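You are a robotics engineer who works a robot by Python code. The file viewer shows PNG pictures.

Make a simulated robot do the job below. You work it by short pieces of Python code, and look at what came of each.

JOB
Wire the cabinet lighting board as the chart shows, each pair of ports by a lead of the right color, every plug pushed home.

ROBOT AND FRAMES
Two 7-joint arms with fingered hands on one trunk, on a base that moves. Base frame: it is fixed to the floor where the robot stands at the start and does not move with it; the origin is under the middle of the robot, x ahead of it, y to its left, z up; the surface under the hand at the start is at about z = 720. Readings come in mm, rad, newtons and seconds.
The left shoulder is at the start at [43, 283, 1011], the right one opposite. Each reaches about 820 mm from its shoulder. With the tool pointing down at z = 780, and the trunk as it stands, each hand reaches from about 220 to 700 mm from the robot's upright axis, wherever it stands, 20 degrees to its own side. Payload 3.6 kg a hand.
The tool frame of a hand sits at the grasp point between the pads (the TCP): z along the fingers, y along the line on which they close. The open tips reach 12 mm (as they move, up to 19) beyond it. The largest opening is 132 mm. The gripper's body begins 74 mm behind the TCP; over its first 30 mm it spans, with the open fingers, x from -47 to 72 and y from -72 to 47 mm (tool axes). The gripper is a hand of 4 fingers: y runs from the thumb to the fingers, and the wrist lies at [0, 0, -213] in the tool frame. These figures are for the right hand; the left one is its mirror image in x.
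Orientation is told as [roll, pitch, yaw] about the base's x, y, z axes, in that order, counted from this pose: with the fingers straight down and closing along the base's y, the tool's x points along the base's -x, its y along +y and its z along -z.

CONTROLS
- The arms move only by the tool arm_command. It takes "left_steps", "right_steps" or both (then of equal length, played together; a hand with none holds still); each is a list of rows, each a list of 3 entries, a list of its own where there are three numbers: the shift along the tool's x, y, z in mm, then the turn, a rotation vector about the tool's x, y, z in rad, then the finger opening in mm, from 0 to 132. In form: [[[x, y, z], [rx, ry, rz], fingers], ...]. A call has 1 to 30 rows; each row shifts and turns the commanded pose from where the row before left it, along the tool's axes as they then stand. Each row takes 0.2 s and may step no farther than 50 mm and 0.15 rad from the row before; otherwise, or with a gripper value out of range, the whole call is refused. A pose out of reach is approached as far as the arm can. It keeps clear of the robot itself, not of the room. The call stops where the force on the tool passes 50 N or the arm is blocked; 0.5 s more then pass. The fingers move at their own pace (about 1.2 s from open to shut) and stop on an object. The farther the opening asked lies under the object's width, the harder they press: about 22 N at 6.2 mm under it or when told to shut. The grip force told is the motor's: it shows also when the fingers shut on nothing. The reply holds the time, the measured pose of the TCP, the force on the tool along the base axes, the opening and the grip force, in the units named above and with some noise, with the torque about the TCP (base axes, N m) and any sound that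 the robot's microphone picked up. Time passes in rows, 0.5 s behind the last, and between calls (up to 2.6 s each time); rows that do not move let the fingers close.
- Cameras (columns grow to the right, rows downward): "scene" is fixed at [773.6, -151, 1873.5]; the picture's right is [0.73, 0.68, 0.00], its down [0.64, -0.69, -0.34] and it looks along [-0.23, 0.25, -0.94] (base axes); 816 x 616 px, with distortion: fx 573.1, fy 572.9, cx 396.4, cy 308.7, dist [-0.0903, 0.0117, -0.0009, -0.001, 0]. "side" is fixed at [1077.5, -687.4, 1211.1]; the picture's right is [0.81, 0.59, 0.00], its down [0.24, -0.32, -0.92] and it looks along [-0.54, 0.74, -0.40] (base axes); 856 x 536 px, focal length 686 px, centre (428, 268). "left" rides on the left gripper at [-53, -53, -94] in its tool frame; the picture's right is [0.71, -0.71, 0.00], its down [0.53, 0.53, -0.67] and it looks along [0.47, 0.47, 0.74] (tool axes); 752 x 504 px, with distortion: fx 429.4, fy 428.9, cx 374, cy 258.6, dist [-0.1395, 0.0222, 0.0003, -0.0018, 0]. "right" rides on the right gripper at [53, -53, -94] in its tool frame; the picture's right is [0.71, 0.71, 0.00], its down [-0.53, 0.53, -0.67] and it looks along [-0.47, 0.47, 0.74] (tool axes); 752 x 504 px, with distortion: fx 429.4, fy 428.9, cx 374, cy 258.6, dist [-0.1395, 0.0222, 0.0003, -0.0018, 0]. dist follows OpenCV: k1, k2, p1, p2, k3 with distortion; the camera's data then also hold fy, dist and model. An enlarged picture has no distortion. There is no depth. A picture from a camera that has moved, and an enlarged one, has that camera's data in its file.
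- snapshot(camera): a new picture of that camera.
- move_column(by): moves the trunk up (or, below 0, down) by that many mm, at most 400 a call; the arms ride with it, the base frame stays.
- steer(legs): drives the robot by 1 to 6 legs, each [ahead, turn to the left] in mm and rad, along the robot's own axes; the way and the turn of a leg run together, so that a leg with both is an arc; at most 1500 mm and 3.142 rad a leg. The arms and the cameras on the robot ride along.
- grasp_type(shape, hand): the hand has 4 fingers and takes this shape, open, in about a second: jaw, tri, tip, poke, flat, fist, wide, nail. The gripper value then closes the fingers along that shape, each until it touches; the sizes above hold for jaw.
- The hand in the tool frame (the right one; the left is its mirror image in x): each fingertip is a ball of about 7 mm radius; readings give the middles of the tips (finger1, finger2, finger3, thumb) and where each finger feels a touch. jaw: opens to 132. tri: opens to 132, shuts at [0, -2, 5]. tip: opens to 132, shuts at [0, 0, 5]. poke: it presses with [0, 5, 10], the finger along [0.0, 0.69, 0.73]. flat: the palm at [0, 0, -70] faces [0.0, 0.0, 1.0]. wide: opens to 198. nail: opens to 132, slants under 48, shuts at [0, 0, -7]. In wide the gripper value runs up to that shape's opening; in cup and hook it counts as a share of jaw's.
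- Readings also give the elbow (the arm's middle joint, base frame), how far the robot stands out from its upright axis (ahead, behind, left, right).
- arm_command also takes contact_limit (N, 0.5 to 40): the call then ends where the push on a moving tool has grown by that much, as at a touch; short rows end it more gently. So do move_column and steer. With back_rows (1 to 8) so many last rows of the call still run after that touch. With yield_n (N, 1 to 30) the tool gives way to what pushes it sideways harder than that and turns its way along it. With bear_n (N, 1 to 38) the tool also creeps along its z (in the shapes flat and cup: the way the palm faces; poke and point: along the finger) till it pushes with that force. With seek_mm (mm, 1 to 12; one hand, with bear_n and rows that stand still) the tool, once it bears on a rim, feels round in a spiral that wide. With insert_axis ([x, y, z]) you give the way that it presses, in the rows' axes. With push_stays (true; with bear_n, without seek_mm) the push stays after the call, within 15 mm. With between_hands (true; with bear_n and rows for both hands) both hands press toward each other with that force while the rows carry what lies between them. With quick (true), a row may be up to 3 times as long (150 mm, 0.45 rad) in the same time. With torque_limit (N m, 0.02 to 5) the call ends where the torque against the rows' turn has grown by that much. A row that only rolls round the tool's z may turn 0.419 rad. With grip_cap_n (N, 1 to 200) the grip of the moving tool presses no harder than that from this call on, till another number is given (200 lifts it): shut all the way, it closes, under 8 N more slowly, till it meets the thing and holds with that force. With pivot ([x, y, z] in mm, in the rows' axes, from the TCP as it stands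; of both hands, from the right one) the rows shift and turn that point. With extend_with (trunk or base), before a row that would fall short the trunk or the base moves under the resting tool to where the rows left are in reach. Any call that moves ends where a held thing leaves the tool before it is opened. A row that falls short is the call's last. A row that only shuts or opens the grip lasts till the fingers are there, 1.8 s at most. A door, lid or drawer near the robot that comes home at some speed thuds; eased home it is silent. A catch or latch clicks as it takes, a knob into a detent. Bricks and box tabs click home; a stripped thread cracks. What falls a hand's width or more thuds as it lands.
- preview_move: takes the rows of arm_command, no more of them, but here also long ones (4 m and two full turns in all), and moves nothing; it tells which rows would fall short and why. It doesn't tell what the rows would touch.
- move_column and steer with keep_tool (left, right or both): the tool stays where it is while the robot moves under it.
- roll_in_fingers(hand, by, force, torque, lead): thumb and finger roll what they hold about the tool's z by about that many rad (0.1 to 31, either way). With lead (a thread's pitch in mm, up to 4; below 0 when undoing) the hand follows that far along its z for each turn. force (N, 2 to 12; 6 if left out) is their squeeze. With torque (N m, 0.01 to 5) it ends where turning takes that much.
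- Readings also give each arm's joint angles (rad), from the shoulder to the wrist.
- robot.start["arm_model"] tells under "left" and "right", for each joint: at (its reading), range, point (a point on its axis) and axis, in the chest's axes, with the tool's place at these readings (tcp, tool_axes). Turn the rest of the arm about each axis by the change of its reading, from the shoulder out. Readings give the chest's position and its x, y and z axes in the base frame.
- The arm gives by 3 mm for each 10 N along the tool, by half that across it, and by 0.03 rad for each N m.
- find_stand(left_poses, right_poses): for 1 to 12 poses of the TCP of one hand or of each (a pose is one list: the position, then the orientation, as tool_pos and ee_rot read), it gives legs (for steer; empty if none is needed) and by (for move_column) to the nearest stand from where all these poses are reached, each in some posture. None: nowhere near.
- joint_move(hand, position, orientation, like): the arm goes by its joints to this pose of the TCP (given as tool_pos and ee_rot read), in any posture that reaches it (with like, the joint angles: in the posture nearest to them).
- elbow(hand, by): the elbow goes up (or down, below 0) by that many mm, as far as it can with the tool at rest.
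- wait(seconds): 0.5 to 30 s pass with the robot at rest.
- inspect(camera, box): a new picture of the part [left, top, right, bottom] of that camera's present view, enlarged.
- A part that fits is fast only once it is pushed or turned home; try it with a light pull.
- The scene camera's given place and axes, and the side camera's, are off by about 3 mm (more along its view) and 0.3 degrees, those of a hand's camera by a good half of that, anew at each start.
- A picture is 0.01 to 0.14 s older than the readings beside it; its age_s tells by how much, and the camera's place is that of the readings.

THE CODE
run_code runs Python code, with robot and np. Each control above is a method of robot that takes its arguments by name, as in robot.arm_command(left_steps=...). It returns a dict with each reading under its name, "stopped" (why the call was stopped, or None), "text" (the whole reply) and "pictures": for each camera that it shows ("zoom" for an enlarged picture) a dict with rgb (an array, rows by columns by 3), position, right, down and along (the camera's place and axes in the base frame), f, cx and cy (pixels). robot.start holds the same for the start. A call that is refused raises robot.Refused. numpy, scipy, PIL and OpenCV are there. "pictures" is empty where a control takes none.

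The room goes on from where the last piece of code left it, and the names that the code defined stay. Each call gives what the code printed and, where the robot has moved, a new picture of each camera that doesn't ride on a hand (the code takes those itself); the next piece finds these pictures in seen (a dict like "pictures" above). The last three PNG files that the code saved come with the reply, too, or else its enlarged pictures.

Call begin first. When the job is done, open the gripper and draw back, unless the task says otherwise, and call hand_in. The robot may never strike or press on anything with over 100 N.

Request:
begin()

```text
The code runs in /workdir/runs/start0.
clock: 0.0
left_tool_pos: [283.4, 423.0, 1053.2]
left_ee_rot: [0.0, 0.002, 0.0]
left_contact_force: [-0.1, -0.2, 0.0]
left_torque: [-0.02, 0.04, 0.01]
left_opening: 131.7
left_grasp_force: 0.0
left_shape: jaw
left_fingertips: [[-73.9, 0.0, 5.0], [0.4, 73.0, 5.2], [72.4, 0.2, 5.3], [0.7, -73.0, 4.7]]
left_joint angles: [0.061, 1.899, 0.74, 1.983, -0.937, 2.011, -0.862]
left_elbow: [72.8, 570.3, 1129.5]
right_tool_pos: [290.4, 12.3, 1054.7]
right_ee_rot: [0.0, 0.0, 0.0]
right_contact_force: [0.3, -0.4, -0.6]
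right_torque: [-0.03, 0.02, -0.03]
right_opening: 131.7
right_grasp_force: 0.0
right_shape: jaw
right_fingertips: [[72.4, -0.2, 4.6], [-1.1, 73.0, 5.6], [-72.0, 0.6, 4.8], [-0.1, -72.9, 4.5]]
right_joint angles: [1.953, 0.368, -0.761, 1.731, 1.969, -2.011, 0.372]
right_elbow: [356.4, -236.3, 1134.6]
trunk travel left (down, up): [-289.0, 386.0]
robot x, y, heading: [2.2, 0.4, 0.001]
stands out: [426.0, 250.0, 645.0, 343.0]
chest position: [22.8, -0.6, 1012.5]
chest axes: [[0.9946, 0.0001, -0.1042], [-0.0001, 1.0, -0.0001], [0.1042, 0.0001, 0.9946]]
at 0 s; pictures: scene, side
```

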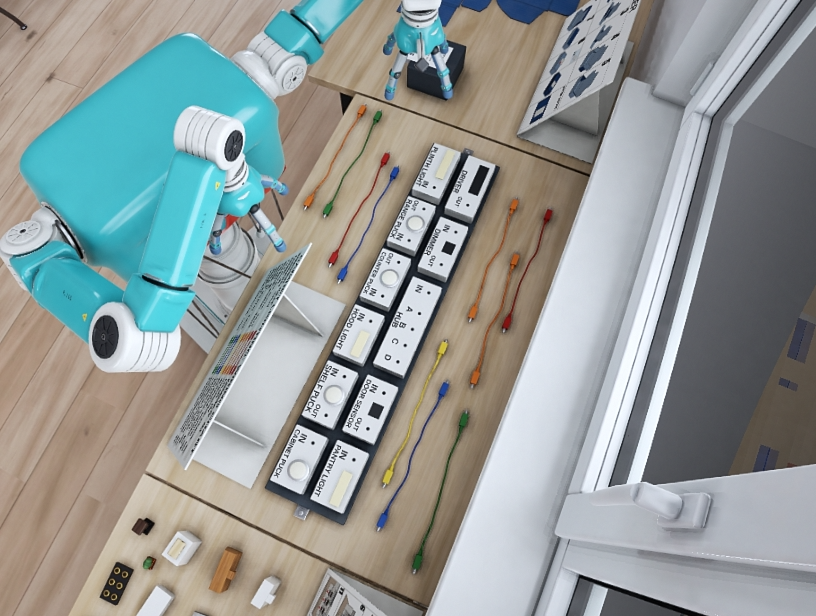

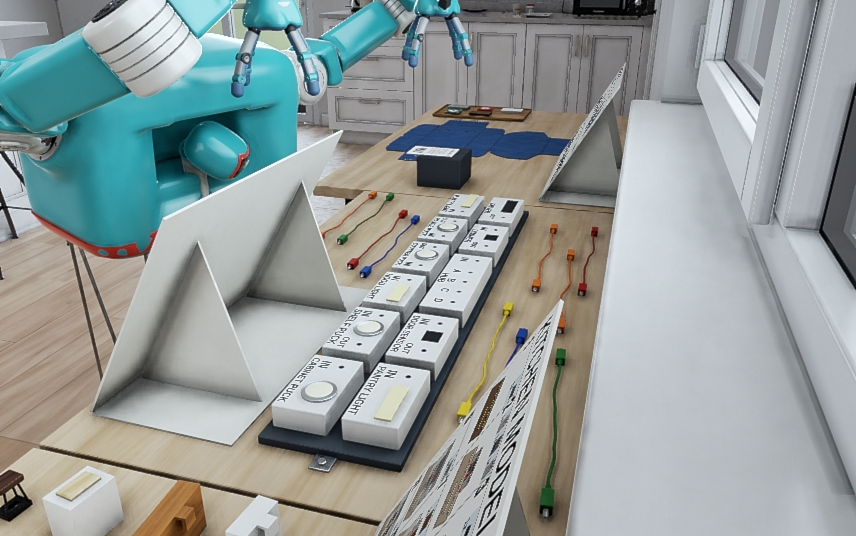

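```python
from PIL import Image
import cv2, json
print(robot.start.keys())
print(robot.start['arm_model'])
def save(p,name):
    Image.fromarray(p['rgb']).save(name)
r=robot.snapshot(camera='right'); 
print(r.keys(), r['pictures'].keys())
pr=r['pictures']['right']; save(pr,'r.png')
print({k:v for k,v in pr.items() if k!='rgb'})
r=robot.snapshot(camera='left'); pl=r['pictures']['left']; save(pl,'l.png')
r=robot.inspect(camera='scene',box=[150,220,350,490]); save(r['pictures']['zoom'],'z.png')
print({k:v for k,v in r['pictures']['zoom'].items() if k!='rgb'})
```

```text
dict_keys(['stopped', 'text', 'clock', 'left_tool_pos', 'left_ee_rot', 'left_contact_force', 'left_torque', 'left_opening', 'left_grasp_force', 'left_shape', 'left_fingertips', 'left_joint angles', 'left_elbow', 'right_tool_pos', 'right_ee_rot', 'right_contact_force', 'right_torque', 'right_opening', 'right_grasp_force', 'right_shape', 'right_fingertips', 'right_joint angles', 'right_elbow', 'trunk travel left (down, up)', 'robot x, y, heading', 'stands out', 'chest position', 'chest axes', 'pictures', 'arm_model'])
{'left': {'at': [0.06021, 1.89874, 0.74019, 1.982, -0.93759, 2.01062, -0.86149], 'range': [[-1.15192, 2.96706], [-0.40143, 2.56563], [-2.56563, 2.56563], [0.03491, 2.51327], [-2.86234, 2.86234], [-2.00713, 2.00713], [-3.00197, 3.00197]], 'point': [[19.1, 214.5, 1.4], [20.3, 282.5, 1.5], [20.1, 371.1, 31.6], [40.0, 571.2, 121.8], [106.9, 539.5, 184.0], [232.0, 424.1, 280.9], [237.7, 424.1, 226.2]], 'axis': [[0.0002, -0.9553, -0.2956], [0.9981, -0.0178, 0.0583], [0.0019, -0.9467, -0.3221], [0.7182, 0.2254, -0.6583], [-0.6386, 0.5893, -0.4949], [0.6478, 0.7588, 0.0677], [-0.1041, 0.0001, 0.9946]], 'slides': [False, False, False, False, False, False, False], 'tcp': [254.1, 424.1, 69.2], 'tool_axes':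 [[-0.9946, 0.0001, -0.1041], [0.0001, 1.0, -0.0001], [0.1041, -0.0001, -0.9946]]}, 'right': {'at': [1.95355, 0.36879, -0.76096, 1.73067, 1.96891, -2.01062, 0.37193], 'range': [[-1.15192, 2.96706], [-0.40143, 2.56563], [-2.56563, 2.56563], [0.03491, 2.51327], [-2.86234, 2.86234], [-2.00713, 2.00713], [-3.00197, 3.00197]], 'point': [[19.1, -214.6, 1.4], [37.7, -274.5, 27.8], [124.3, -270.4, 63.1], [319.8, -235.5, 158.7], [311.1, -152.6, 207.5], [238.4, 12.5, 283.8], [244.1, 12.5, 229.1]], 'axis': [[-0.0002, -0.9554, 0.2955], [0.3742, -0.2741, -0.8859], [0.9252, 0.0445, 0.377], [-0.3043, -0.5067, 0.8066], [-0.3713, 0.8429, 0.3894], [0.9266, 0.3633, 0.0972], [0.1042, 0.0002, -0.9946]], 'slides': [False, False, False, False, False, False, False], 'tcp': [260.6, 12.5, 72.1], 'tool_axes': [[-0.9946, 0.0, -0.1042], [0.0, 1.0, 0.0002], [0.1042, 0.0002, -0.9946]]}}
dict_keys(['stopped', 'text', 'taken', 'pictures']) dict_keys(['right'])
{'position': array([ 237.9,  -41.2, 1148.4]), 'right': array([-7.069e-01,  7.074e-01, -1.000e-04]), 'down': array([0.5267, 0.5263, 0.6676]), 'along': array([ 0.4723,  0.4718, -0.7445]), 'f': 429.4, 'cx': 374.0, 'cy': 258.6, 'fy': 428.9, 'dist': array([-0.1395,  0.0222,  0.0003, -0.0018,  0.    ]), 'model': 'radial', 'age_s': 0.119}
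{'position': array([ 773.6, -151. , 1873.5]), 'right': array([0.7313, 0.682 , 0.    ]), 'down': array([ 0.6423, -0.6888, -0.3362]), 'along': array([-0.2293,  0.2458, -0.9418]), 'f': 1268.4, 'cx': 738.8, 'cy': 199.5, 'age_s': 0.12}
at 0 s; pictures: r.png, l.png, z.png
```

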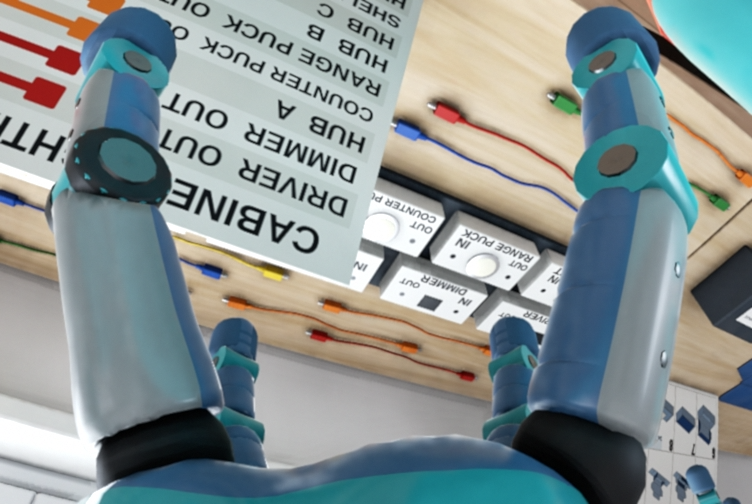

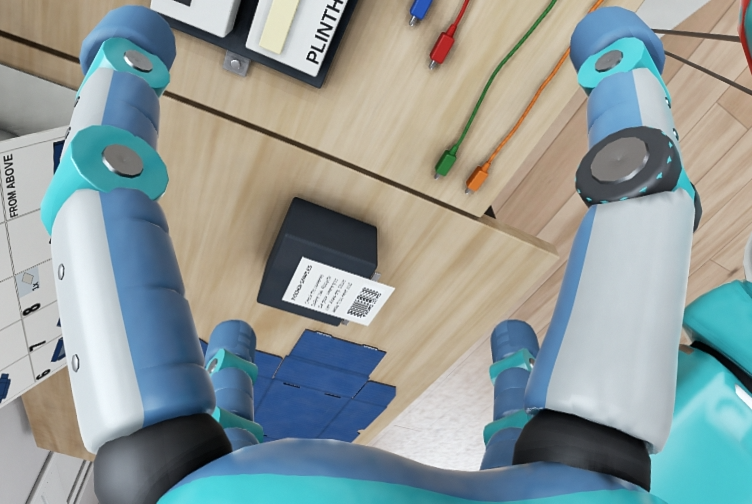

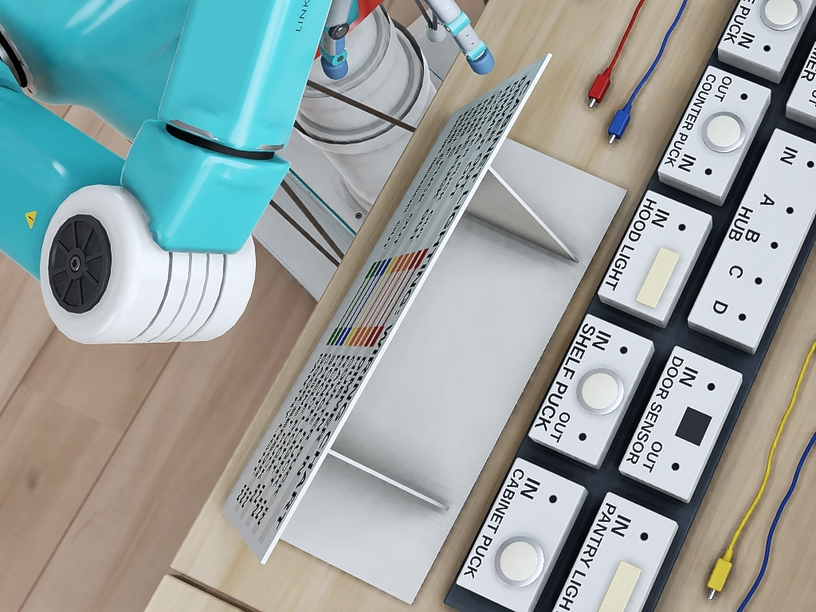

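```python
from scipy.spatial.transform import Rotation as Rot
np.set_printoptions(precision=1,suppress=True,linewidth=150)
def KD(p):
    K=np.array([[p['f'],0,p['cx']],[0,p.get('fy',p['f']),p['cy']],[0,0,1.]])
    D=np.array(p.get('dist',np.zeros(5)),float)
    return K,D
def RC(p): return np.array([p['right'],p['down'],p['along']],float)
def ray(p,uv):
    K,D=KD(p)
    n=cv2.undistortPointsIter(np.array(uv,float).reshape(-1,1,2),K,D,None,None,(3,50,1e-9)).reshape(-1,2)
    d=np.c_[n,np.ones(len(n))]@RC(p)
    return d/np.linalg.norm(d,axis=1)[:,None]
def onz(p,uv,z):
    d=ray(p,uv); o=np.array(p['position'],float)
    t=(z-o[2])/d[:,2]
    return (o+d*t[:,None]).squeeze()
def proj(p,X):
    K,D=KD(p); X=np.array(X,float).reshape(-1,3)
    c=(X-np.array(p['position']))@RC(p).T
    x=c[:,0]/c[:,2]; y=c[:,1]/c[:,2]; r2=x*x+y*y
    k=1+D[0]*r2+D[1]*r2**2+D[4]*r2**3
    xd=x*k+2*D[2]*x*y+D[3]*(r2+2*x*x); yd=y*k+D[2]*(r2+2*y*y)+2*D[3]*x*y
    uv=np.c_[K[0,0]*xd+K[0,2],K[1,1]*yd+K[1,2]]
    uv[(c[:,2]<=0)|(r2>3)]=-1000
    return uv.squeeze()
def tri(obs):
    A=np.zeros((3,3));b=np.zeros(3)
    for p,uv in obs:
        d=ray(p,uv)[0]; M=np.eye(3)-np.outer(d,d); A+=M; b+=M@np.array(p['position'])
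    X=np.linalg.solve(A,b)
    return X,[np.round(proj(p,X)-np.array(uv),1) for p,uv in obs]
def rect(p,o,ex,ey,w,h,s):
    # image with pixel (i,j) at o+ex*i/s+ey*j/s
    I,J=np.meshgrid(np.arange(int(w*s)),np.arange(int(h*s)))
    X=np.array(o,float)+I[...,None]/s*np.array(ex,float)+J[...,None]/s*np.array(ey,float)
    uv=proj(p,X.reshape(-1,3)).reshape(I.shape+(2,)).astype(np.float32)
    return cv2.remap(p['rgb'],uv[...,0],uv[...,1],cv2.INTER_CUBIC)
S0=robot.start['pictures']['scene']; D0=robot.start['pictures']['side']
for n,uv in dict(b1=(266,488),b2=(344,524),b3=(500,166),t1=(146,474),t2=(356,94),sill=(628,78)).items(): print(n,onz(S0,uv,720))
print('chart top', tri([(S0,(311,243)),(D0,(342,131))]), tri([(S0,(186,469)),(D0,(163,219))]))
print('chart bot', tri([(S0,(168,443)),(D0,(93,411))]))
print('board', tri([(S0,(344,523)),(D0,(402,465))]),tri([(S0,(266,488)),(D0,(259,437))]))
print('plug', tri([(S0,(417,564)),(D0,(547,500))]),tri([(S0,(548,215)),(D0,(594,231))]))
Z=[]
for box in ([400,130,580,266],[290,90,470,226],[300,220,480,356],[270,320,450,456],[260,410,440,546]):
    Z.append(robot.inspect(camera='scene',box=box)['pictures']['zoom'])
save(Z[0],'a.png');save(Z[1],'b.png');save(Z[2],'c.png')
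```

```text
b1 [ 560.2 -294.1  720. ]
b2 [ 717.5 -237.2  720. ]
b3 [427.6 579.8 720. ]
t1 [ 367.6 -442.8  720. ]
t2 [ 29.9 498.5 720. ]
sill [ 499.3 1021.9  720. ]
chart top (array([367.4,  66.8, 987.2]), [array([-1.1, -0.1]), array([1.2, 0.2])]) (array([ 498.9, -329.1,  987.3]), [array([-1.9,  0.2]), array([2.9, 0.6])])
chart bot (array([ 354.5, -372.3,  727.6]), [array([-1.1,  0.2]), array([1.9, 0.2])])
board (array([ 715.3, -236. ,  732.8]), [array([-1. , -0.1]), array([1.7, 0.1])]) (array([ 560.8, -294.3,  734.8]), [array([-1.5,  0. ]), array([2.6, 0.2])])
plug (array([ 864.5, -195.9,  736.2]), [array([-1.3, -0.4]), array([2.5, 0.2])]) (array([590.2, 544.4, 732.5]), [array([-1.6, -0.4]), array([ 1.8, -0.1])])
at 0 s; pictures: a.png, b.png, c.png
```

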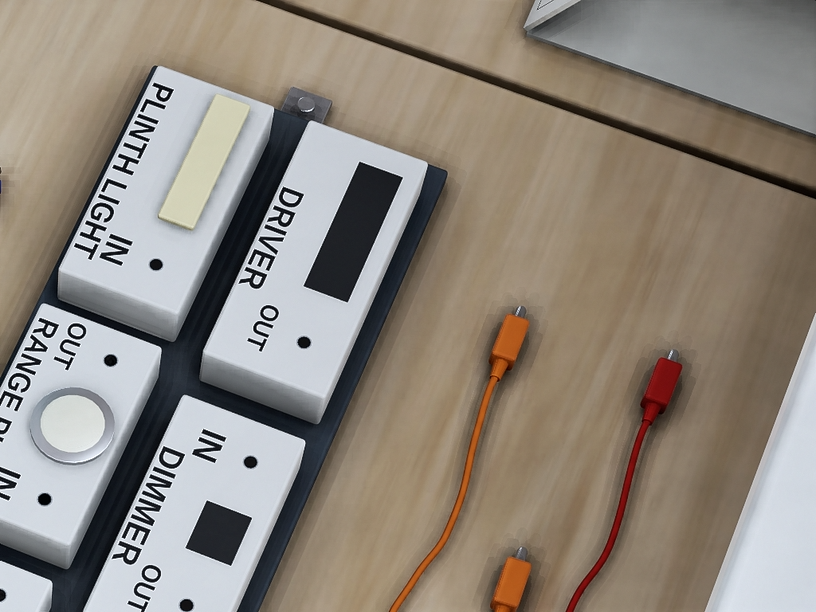

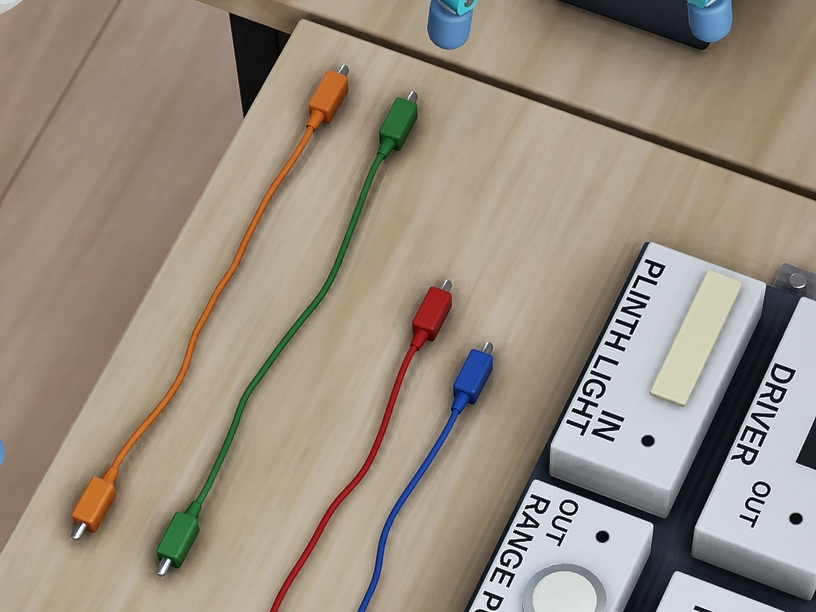

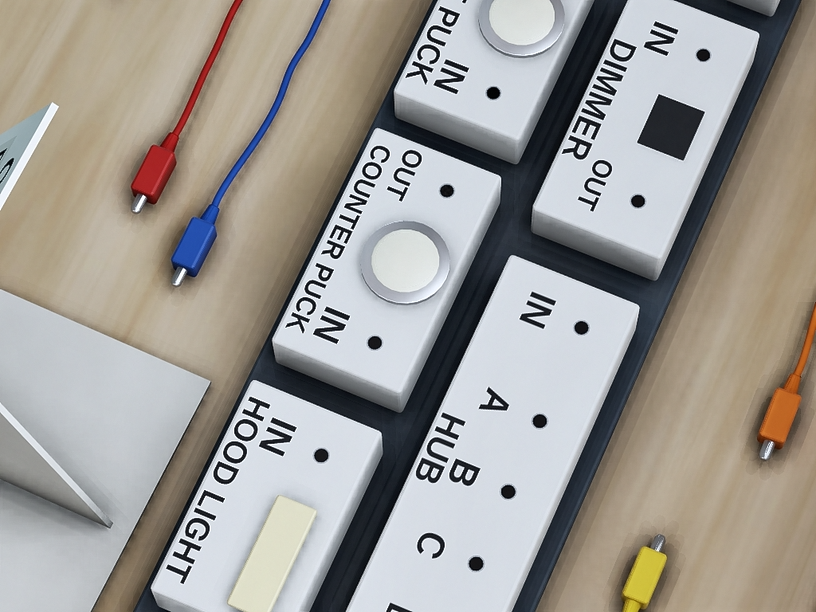

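```python
R0=np.diag([-1.,1,-1])
def e2R(e): return Rot.from_euler('xyz',e).as_matrix()@R0
def R2e(R): return Rot.from_matrix(R@R0.T).as_euler('xyz')
ST=dict(robot.start)
def upd(r):
    for k,v in r.items():
        if k not in('pictures',): ST[k]=v
    return r
def pose(h): return np.array(ST[h+'_tool_pos'],float), e2R(ST[h+'_ee_rot'])
GR={'left':132.,'right':132.}
def rows_to(p0,Ra,p1,Rb,g,step=40,rstep=0.12,nmin=1):
    p0=np.array(p0,float);p1=np.array(p1,float)
    rv=Rot.from_matrix(Ra.T@Rb).as_rotvec()
    n=int(max(nmin,np.ceil(np.linalg.norm(p1-p0)/step),np.ceil(np.linalg.norm(rv)/rstep)))
    rows=[];R=Ra.copy();dR=Rot.from_rotvec(rv/n).as_matrix()
    for i in range(n):
        rows.append([(R.T@(p1-p0)/n).tolist(),(rv/n).tolist(),float(g)]); R=R@dR
    return rows
def brief(h,r=None):
    print(h,'pos',np.array(ST[h+'_tool_pos']),'rot',ST[h+'_ee_rot'],'F',ST[h+'_contact_force'],'open',ST[h+'_opening'],'gf',ST[h+'_grasp_force'],'stop',ST.get('stopped'),'t',ST['clock'])
def cmd(h,rows,**kw):
    r=upd(robot.arm_command(**{h+'_steps':rows},**kw)); GR[h]=rows[-1][2]; return r
def goto(h,p,R=None,g=None,step=40,rstep=0.12,v=True,hold=0,**kw):
    p0,Ra=pose(h)
    if R is None: R=Ra
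    if g is None: g=GR[h]
    rows=rows_to(p0,Ra,p,R,g,step,rstep)+[[[0,0,0],[0,0,0],float(g)]]*hold
    for i in range(0,len(rows),30):
        r=cmd(h,rows[i:i+30],**kw)
        if r['stopped']: break
    if v: brief(h)
    return r
def prev(h,p,R):
    p0,Ra=pose(h)
    r=robot.preview_move(**{h+'_steps':rows_to(p0,Ra,p,R,GR[h])[:30]}); return r['text']
def snap(c,name=None):
    p=robot.snapshot(camera=c)['pictures'][c]
    if name: save(p,name)
    return p
def zoom(c,box,name=None):
    p=robot.inspect(camera=c,box=[int(b) for b in box])['pictures']['zoom']
    if name: save(p,name)
    return p
print(prev('right',[290,-120,1110],e2R([0,0,-0.5])))
r=goto('right',[290,-120,1110],e2R([0,0,-0.5]))
print(r['text'])
c1=snap('right','r.png')
A=np.array([367.4,66.8,987.2]);B=np.array([498.9,-329.1,987.3]);C=np.array([354.5,-372.3,727.6])
cex=(B-A)/np.linalg.norm(B-A); cey=(C-B); cey-=cex*(cey@cex); cey/=np.linalg.norm(cey)
Image.fromarray(rect(c1,A-cex*20-cey*20,cex,cey,460,340,2)).save('ch.png')
```

```text
every row is in reach
right fingertips at the last pose, as now bent (base frame): [[226.0, -85.0, 1107.0], [323.0, -56.0, 1107.0], [352.0, -154.0, 1107.0], [254.0, -184.0, 1107.0]]
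right pos [ 288.7 -119.5 1112.2] rot [-0.003, 0.005, -0.5] F [-0.4, 1.2, -0.3] open 131.7 gf 0.0 stop None t 2.1
clock: 2.1
left_tool_pos: [282.9, 424.3, 1052.0]
left_ee_rot: [0.0, 0.002, 0.0]
left_contact_force: [0.0, -1.1, -0.7]
left_torque: [0.02, 0.01, -0.02]
left_opening: 131.7
left_grasp_force: 0.0
left_shape: jaw
left_fingertips: [[-73.9, 0.0, 5.0], [0.4, 73.0, 5.2], [72.4, 0.2, 5.3], [0.7, -73.0, 4.7]]
left_joint angles: [0.059, 1.895, 0.74, 1.984, -0.939, 2.011, -0.86]
left_elbow: [75.0, 570.1, 1127.1]
right_tool_pos: [288.7, -119.5, 1112.2]
right_ee_rot: [-0.003, 0.005, -0.5]
right_contact_force: [-0.4, 1.2, -0.3]
right_torque: [-0.02, 0.0, 0.02]
right_opening: 131.7
right_grasp_force: 0.0
right_shape: jaw
right_fingertips: [[72.4, -0.2, 4.6], [-1.1, 73.0, 5.6], [-72.0, 0.6, 4.8], [-0.1, -72.9, 4.5]]
right_joint angles: [2.159, 0.953, -0.981, 1.901, 2.346, -1.878, 0.585]
right_elbow: [291.1, -386.3, 1221.7]
right joints allow a turn about the tool's z of: [2.967, -3.665]
trunk travel left (down, up): [-289.0, 386.0]
robot x, y, heading: [2.2, 0.4, 0.001]
stands out: [365.0, 250.0, 645.0, 455.0]
chest position: [22.7, -0.6, 1012.9]
chest axes: [[0.9946, 0.0001, -0.1039], [-0.0001, 1.0, 0.0], [0.1039, 0.0001, 0.9946]]
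at 2 s; pictures: scene, side, r.png, ch.png
```

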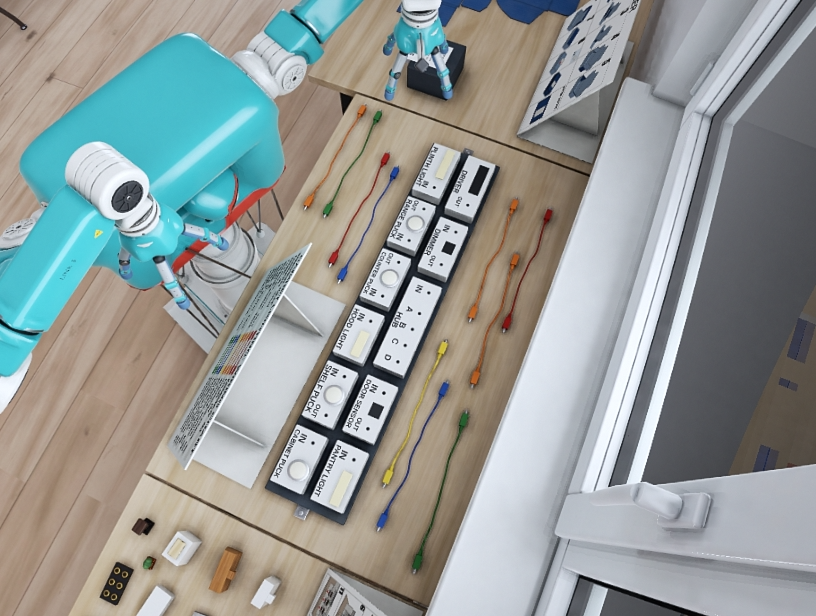

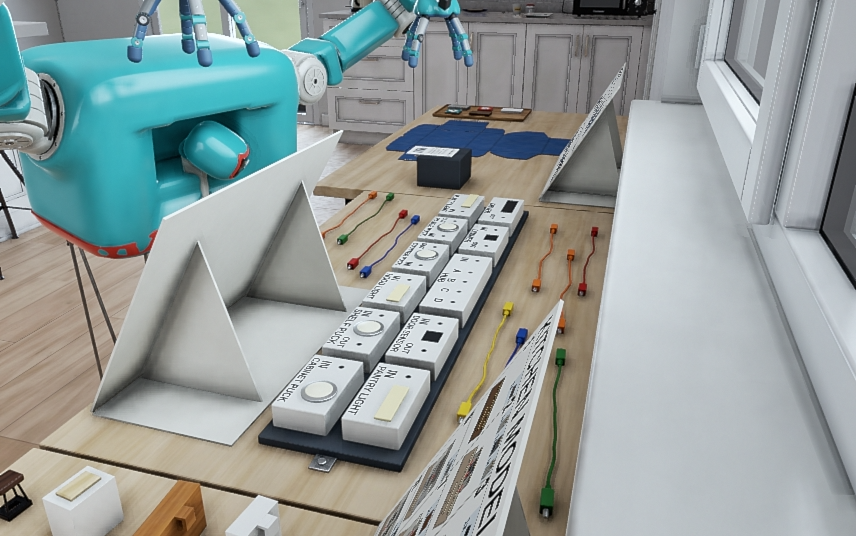

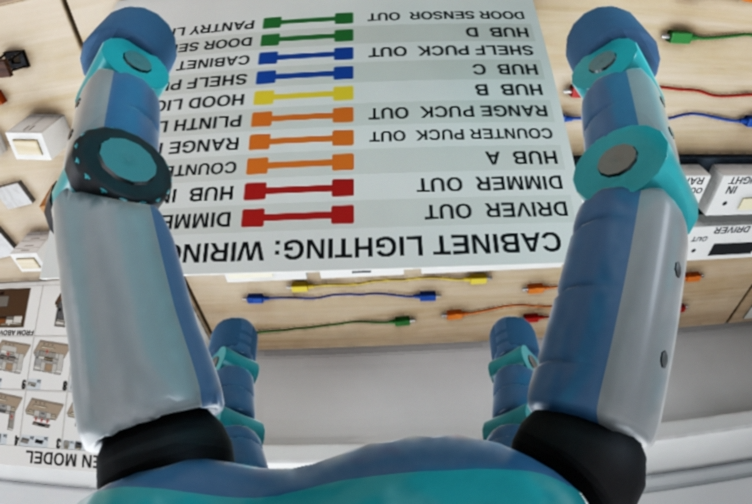

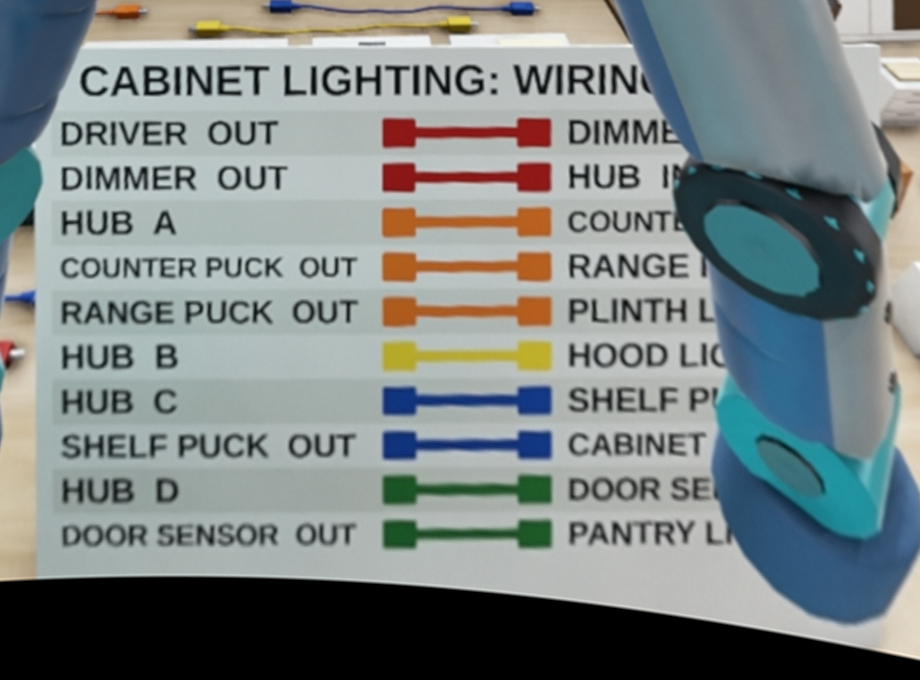

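```python
r=goto('right',[310,-230,1100],e2R([0,-0.1,-0.5]))
c2=snap('right')
Image.fromarray(rect(c2,A-cex*20-cey*20,cex,cey,460,340,2)).save('ch.png')
# table frame
th=np.radians(19.7)
U=np.array([np.cos(th),np.sin(th),0]);V=np.array([-np.sin(th),np.cos(th),0]);Zv=np.array([0,0,1.])
def T2B(u,v,z): return U*u+V*v+Zv*z
def B2T(X): X=np.array(X,float); return np.array([X@U,X@V,X[2]])
def topmap(p,z,u0=150,u1=850,v0=-560,v1=520,s=1.3,grid=True):
    im=rect(p,T2B(u1,v1,z),-V,-U,v1-v0,u1-u0,s).copy()
    if grid:
        st=100 if s<2.5 else 20
        for u in range(int(np.ceil(u0/st))*st,int(u1),st):
            y=int((u1-u)*s); cv2.line(im,(0,y),(15,y),(255,0,0),1); cv2.putText(im,str(u),(16,y+4),0,0.4,(255,0,0),1)
        for v in range(int(np.ceil(v0/st))*st,int(v1),st):
            x=int((v1-v)*s); cv2.line(im,(x,0),(x,15),(255,0,0),1); cv2.putText(im,str(v),(x-12,28),0,0.4,(255,0,0),1)
    return im
S1=snap('scene')
Image.fromarray(topmap(S1,730)).save('map.png')
```

```text
right pos [ 309.5 -229.9 1100.7] rot [0.003, -0.1, -0.502] F [0.3, 0.1, 1.0] open 131.7 gf 0.1 stop None t 3.2
at 3 s; pictures: scene, side, ch.png, map.png
```

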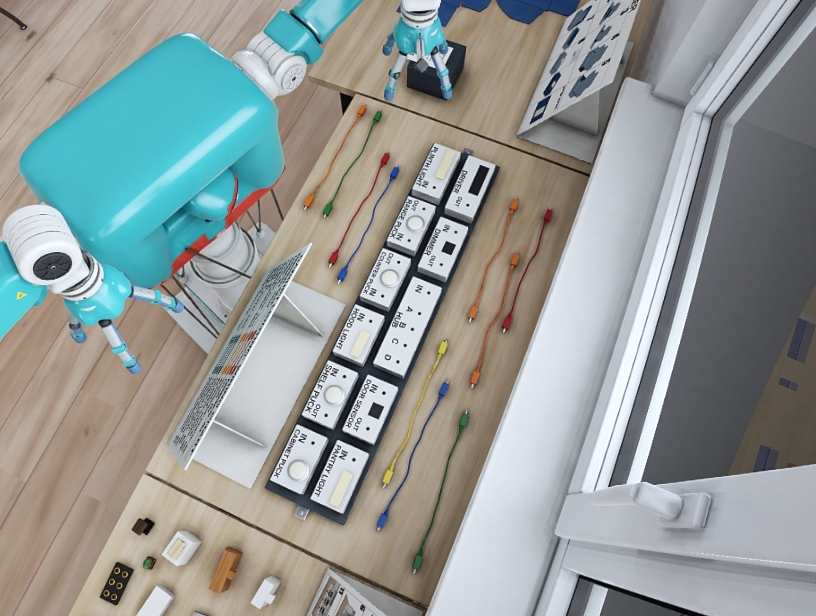

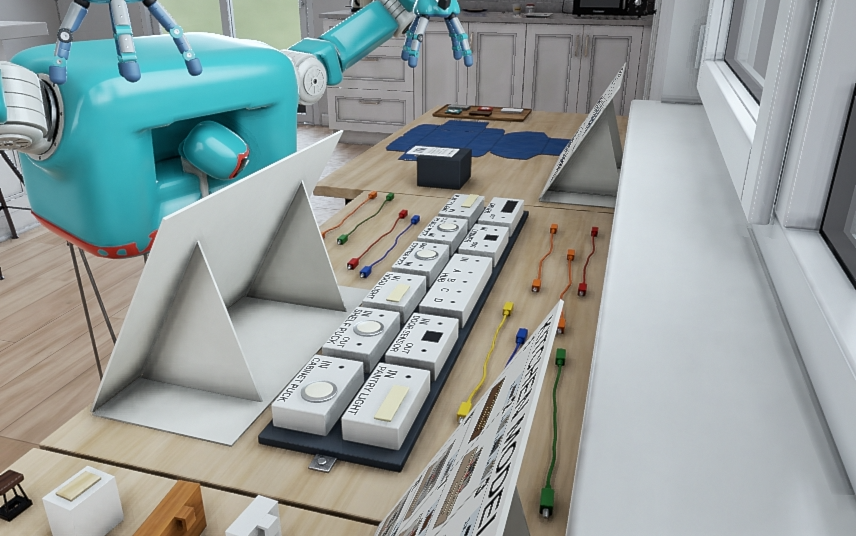

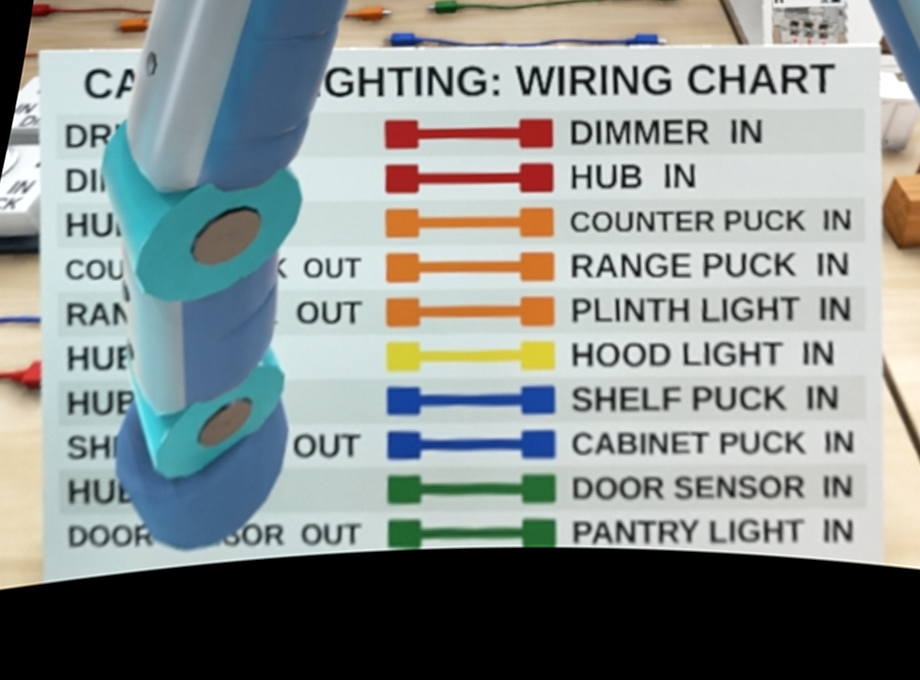

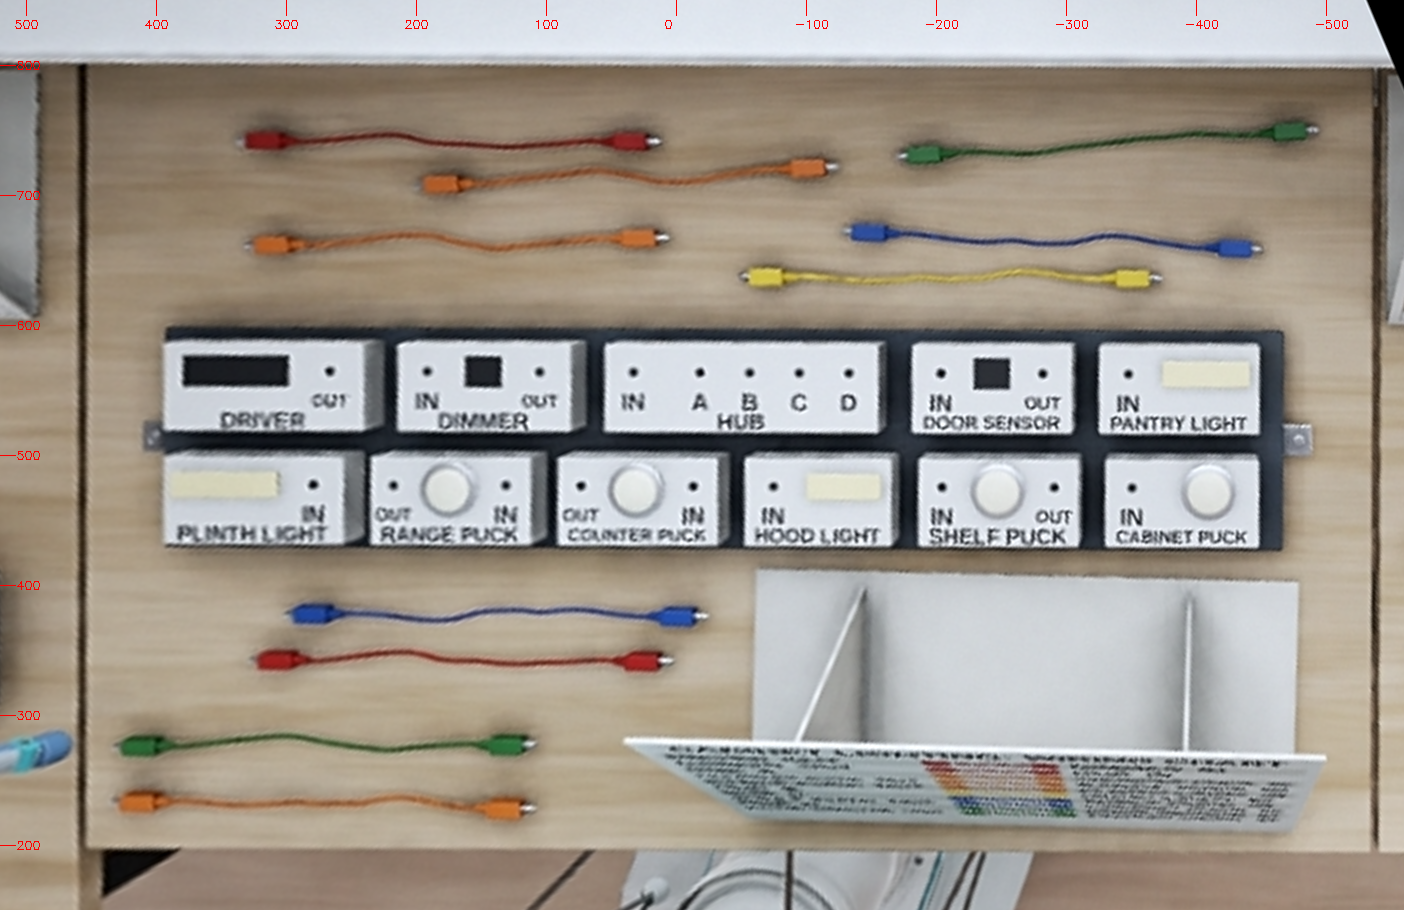

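```python
r=goto('right',[420,-230,1120],e2R([0,0,0]))
ims=[]
for sh in ['tri','tip','nail','jaw']:
    upd(robot.grasp_type(shape=sh,hand='right'))
    print(sh,ST['right_opening'],ST['right_fingertips'])
    for g in [40,14]:
        cmd('right',[[[0,0,0],[0,0,0],g]]*2)
        print('  ',g,ST['right_opening'],ST['right_fingertips'])
    a=snap('right')['rgb']
    c=proj(S0,pose('right')[0]+[0,0,40])
    b=zoom('scene',[max(0,c[0]-100),c[1]-75,max(0,c[0]-100)+200,c[1]+75])['rgb']
    ims.append(np.hstack([cv2.resize(a,(564,378)),cv2.resize(b,(504,378))]))
Image.fromarray(np.vstack(ims)).save('a.png')
```

```text
right pos [ 420.5 -229.9 1119.4] rot [0.001, -0.001, 0.0] F [-0.2, 0.5, -0.6] open 131.7 gf 0.1 stop None t 4.6
tri 131.7 [[72.4, -0.2, 4.6], [-1.1, 73.0, 5.6], [-72.0, 0.6, 4.8], [-0.1, -72.9, 4.5]]
   40 40.3 [[25.1, -0.4, 4.4], [0.4, 24.3, 4.6], [-25.5, 0.1, 5.0], [-0.6, -27.0, 4.6]]
   14 14.5 [[12.9, 0.3, 4.3], [-0.1, 13.2, 4.6], [-12.9, 0.3, 5.3], [-0.1, -12.7, 4.9]]
tip 131.8 [[93.2, -0.6, -6.8], [0.4, 70.6, 5.7], [-94.2, 0.0, -6.6], [-0.3, -71.7, 6.2]]
   40 38.0 [[96.6, -0.2, -8.9], [0.3, 23.3, 4.7], [-95.9, -0.3, -9.6], [0.2, -26.5, 5.2]]
   14 12.4 [[93.6, -0.7, -6.7], [0.6, 13.3, 4.8], [-93.1, 0.6, -5.3], [0.5, -12.8, 4.8]]
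nail 131.1 [[92.1, 0.8, -4.4], [0.2, 71.6, 5.2], [-92.5, -0.2, -4.7], [0.3, -71.9, 6.3]]
   40 38.3 [[93.1, 0.4, -6.4], [0.8, 25.9, -6.3], [-93.1, 0.4, -6.5], [0.5, -26.0, -6.1]]
   14 14.4 [[93.9, -0.3, -7.6], [-0.4, 12.8, -8.1], [-93.3, 0.4, -7.8], [0.3, -12.8, -6.9]]
jaw 127.5 [[68.6, -0.1, 8.0], [0.0, 70.9, 6.2], [-69.1, -0.3, 7.4], [0.8, -69.6, 5.7]]
   40 38.8 [[25.7, 0.3, 5.8], [0.0, 26.1, 4.5], [-25.7, 0.8, 4.7], [-0.8, -27.0, 4.5]]
   14 13.7 [[9.3, -0.2, 3.5], [0.3, 10.3, 3.3], [-11.9, -0.5, 3.4], [0.4, -12.0, 4.7]]
at 25 s; pictures: scene, side, a.png
```

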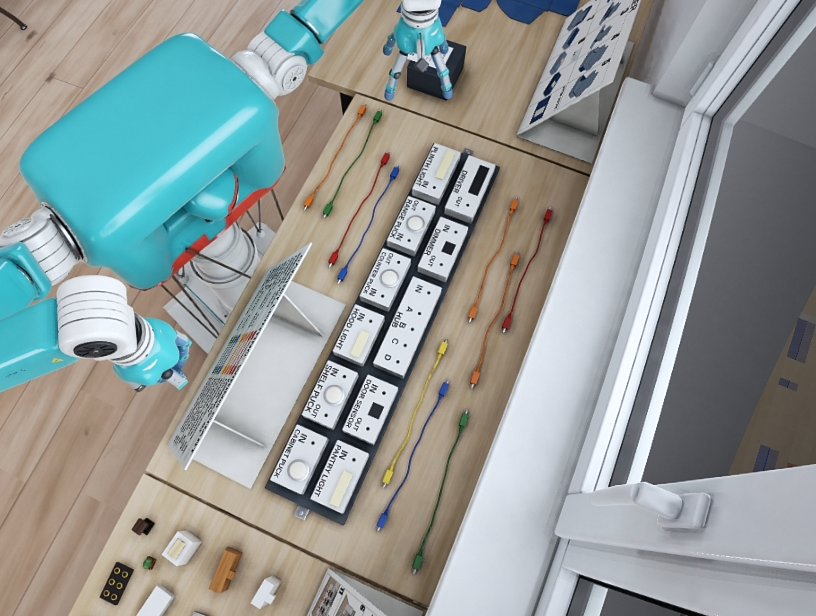

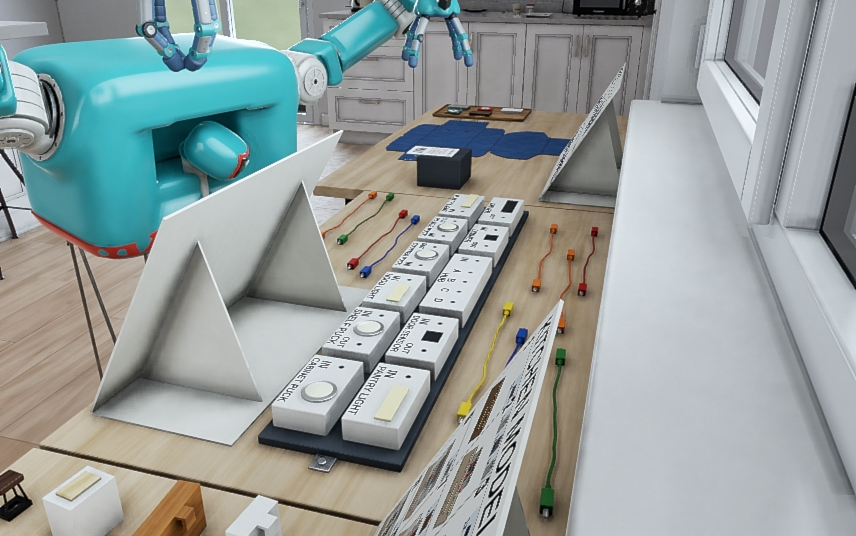

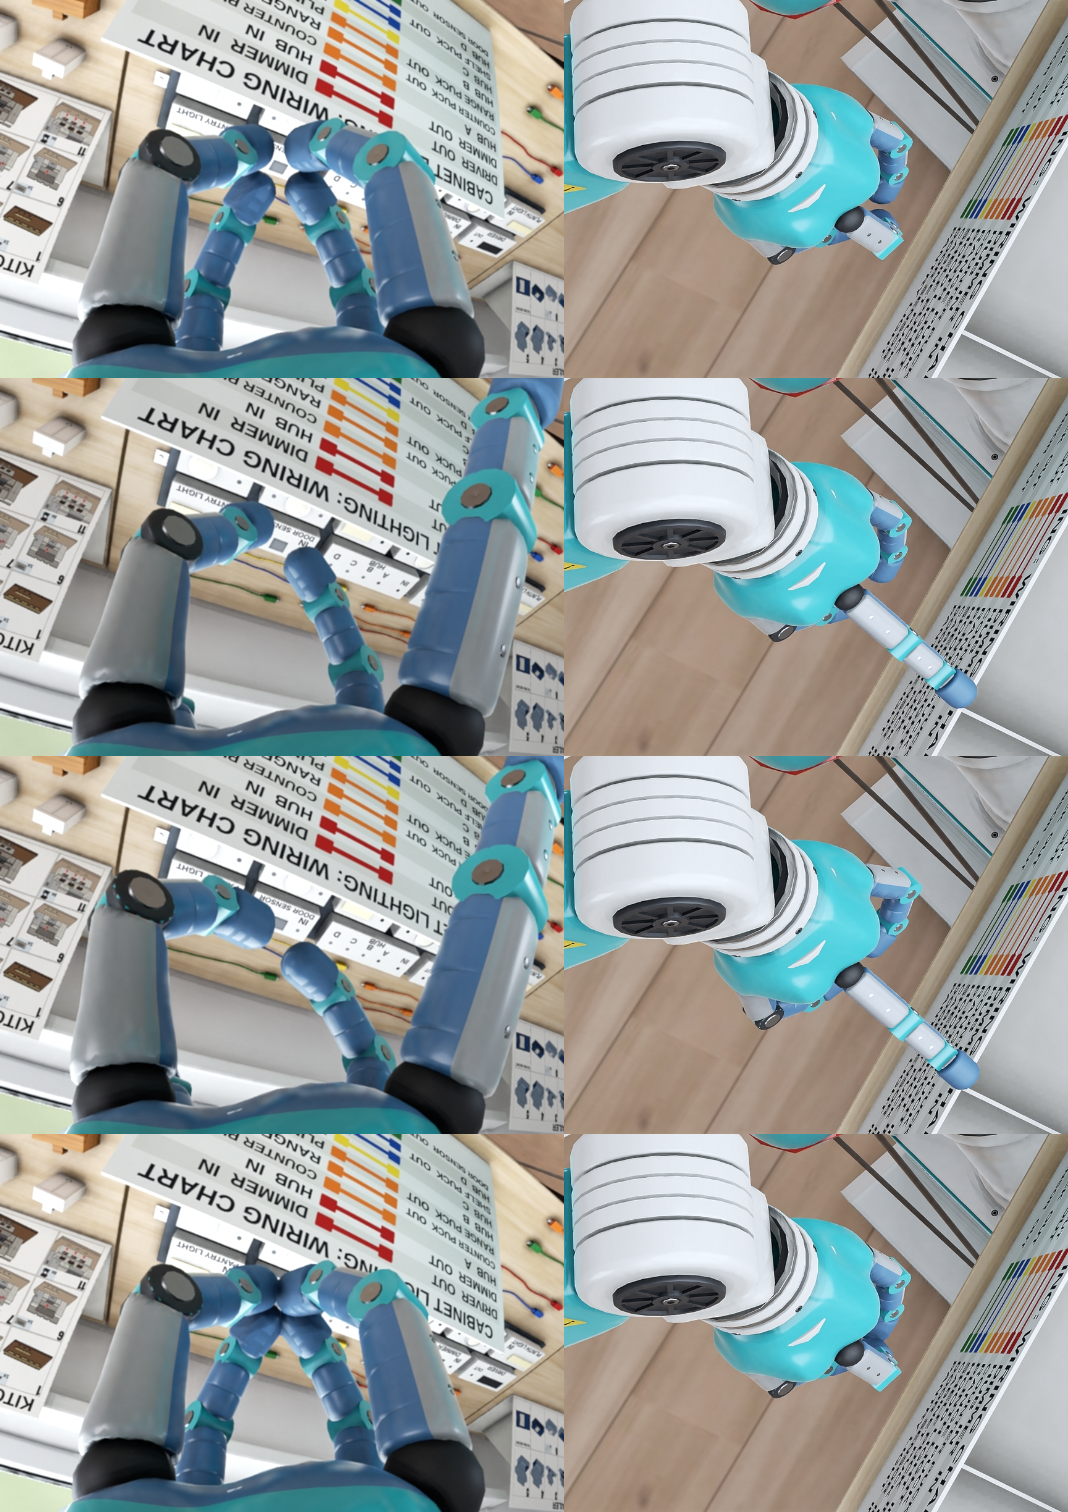

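```python
import time
upd(robot.grasp_type(shape='poke',hand='right')); print(ST['right_opening'],ST['right_fingertips'])
c=proj(D0,pose('right')[0]+[0,0,40]); print(c)
a=snap('right')['rgb']
zs=zoom('side',[490,270,610,345],'a.png')
zs2=zoom('side',[250,330,460,480],'b.png')
Image.fromarray(a).save('c.png')
print('sill',[B2T(x) for x in [tri([(S0,(628,78)),(D0,(631,99))])[0]]])
print('chart',B2T(A),B2T(B),B2T(C))
```

```text
0.1 [[18.7, -0.3, -26.4], [0.1, 18.0, -24.6], [-17.5, -0.2, -26.1], [-0.5, 1.8, 5.1]]
[178.8  23.1]
sill [array([781.1, 548.5, 955.5])]
chart [368.4 -61.  987.2] [ 358.8 -478.   987.3] [ 208.3 -470.   727.6]
at 26 s; pictures: scene, side, a.png, b.png, c.png
```

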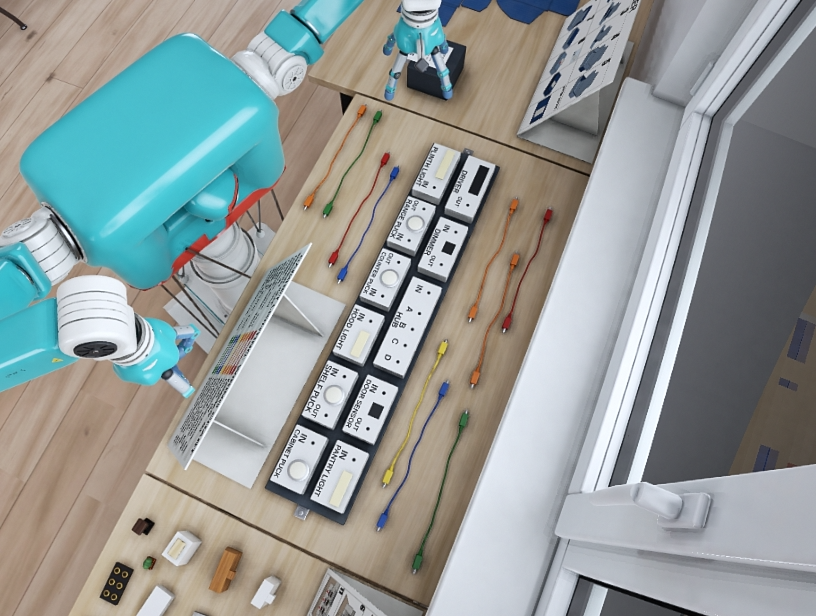

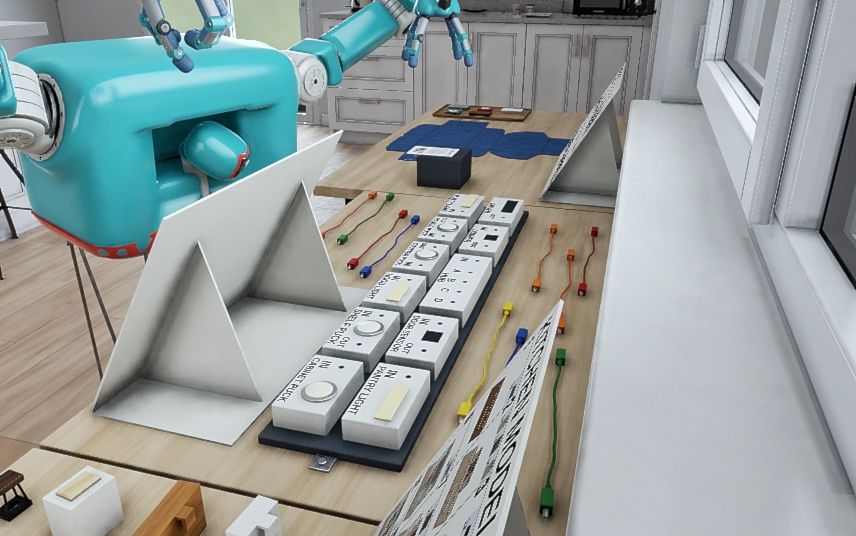

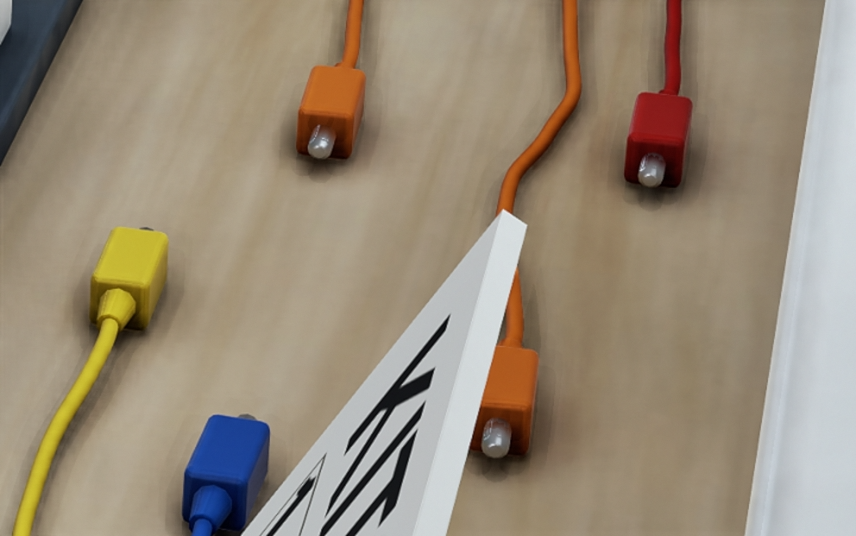

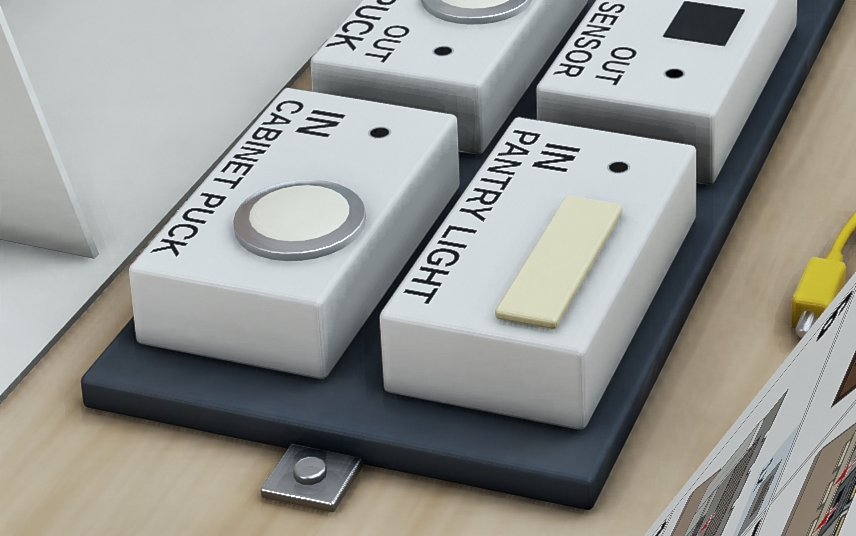

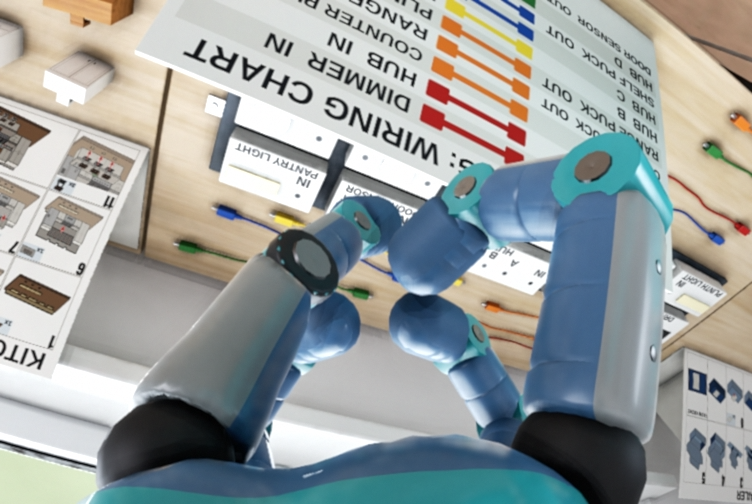

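```python
upd(robot.grasp_type(shape='jaw',hand='right')); GR['right']=132
def RT(yaw,pitch=0,roll=0):
    # orientation with angles (deg) counted in the table frame
    return Rot.from_euler('z',th).as_matrix()@e2R(np.radians([roll,pitch,yaw]))
def camR(h):
    s=1 if h=='right' else -1
    return np.array([53.*s,-53,-94]), np.array([-0.472*s,0.472,0.745])
SV=[]
for h,p,R in [('left',T2B(450,260,960),RT(135)),('left',T2B(450,260,960),RT(-90)),('left',T2B(450,260,960),RT(0)),('left',T2B(450,260,960),RT(-45)),('right',T2B(520,-280,1080),RT(-45))]:
    print(h,prev(h,p,R).split('\n')[0], B2T(R@camR(h)[1]))
```

```text
left every row is in reach [-0.  -0.7 -0.7]
left every row is in reach [ 0.5  0.5 -0.7]
left every row is in reach [-0.5  0.5 -0.7]
left every row is in reach [ 0.   0.7 -0.7]
right right hand would fall short: row 6 (row 6: joint 6 at its end (1 is at the shoulder); short by 8.0 mm and 0.017 rad; the last pose is in reach with the trunk moved by 50.0 mm; with extend_with the robot looks for a place from which the rows are in reach) [ 0.7 -0.  -0.7]
at 27 s; pictures: scene, side
```

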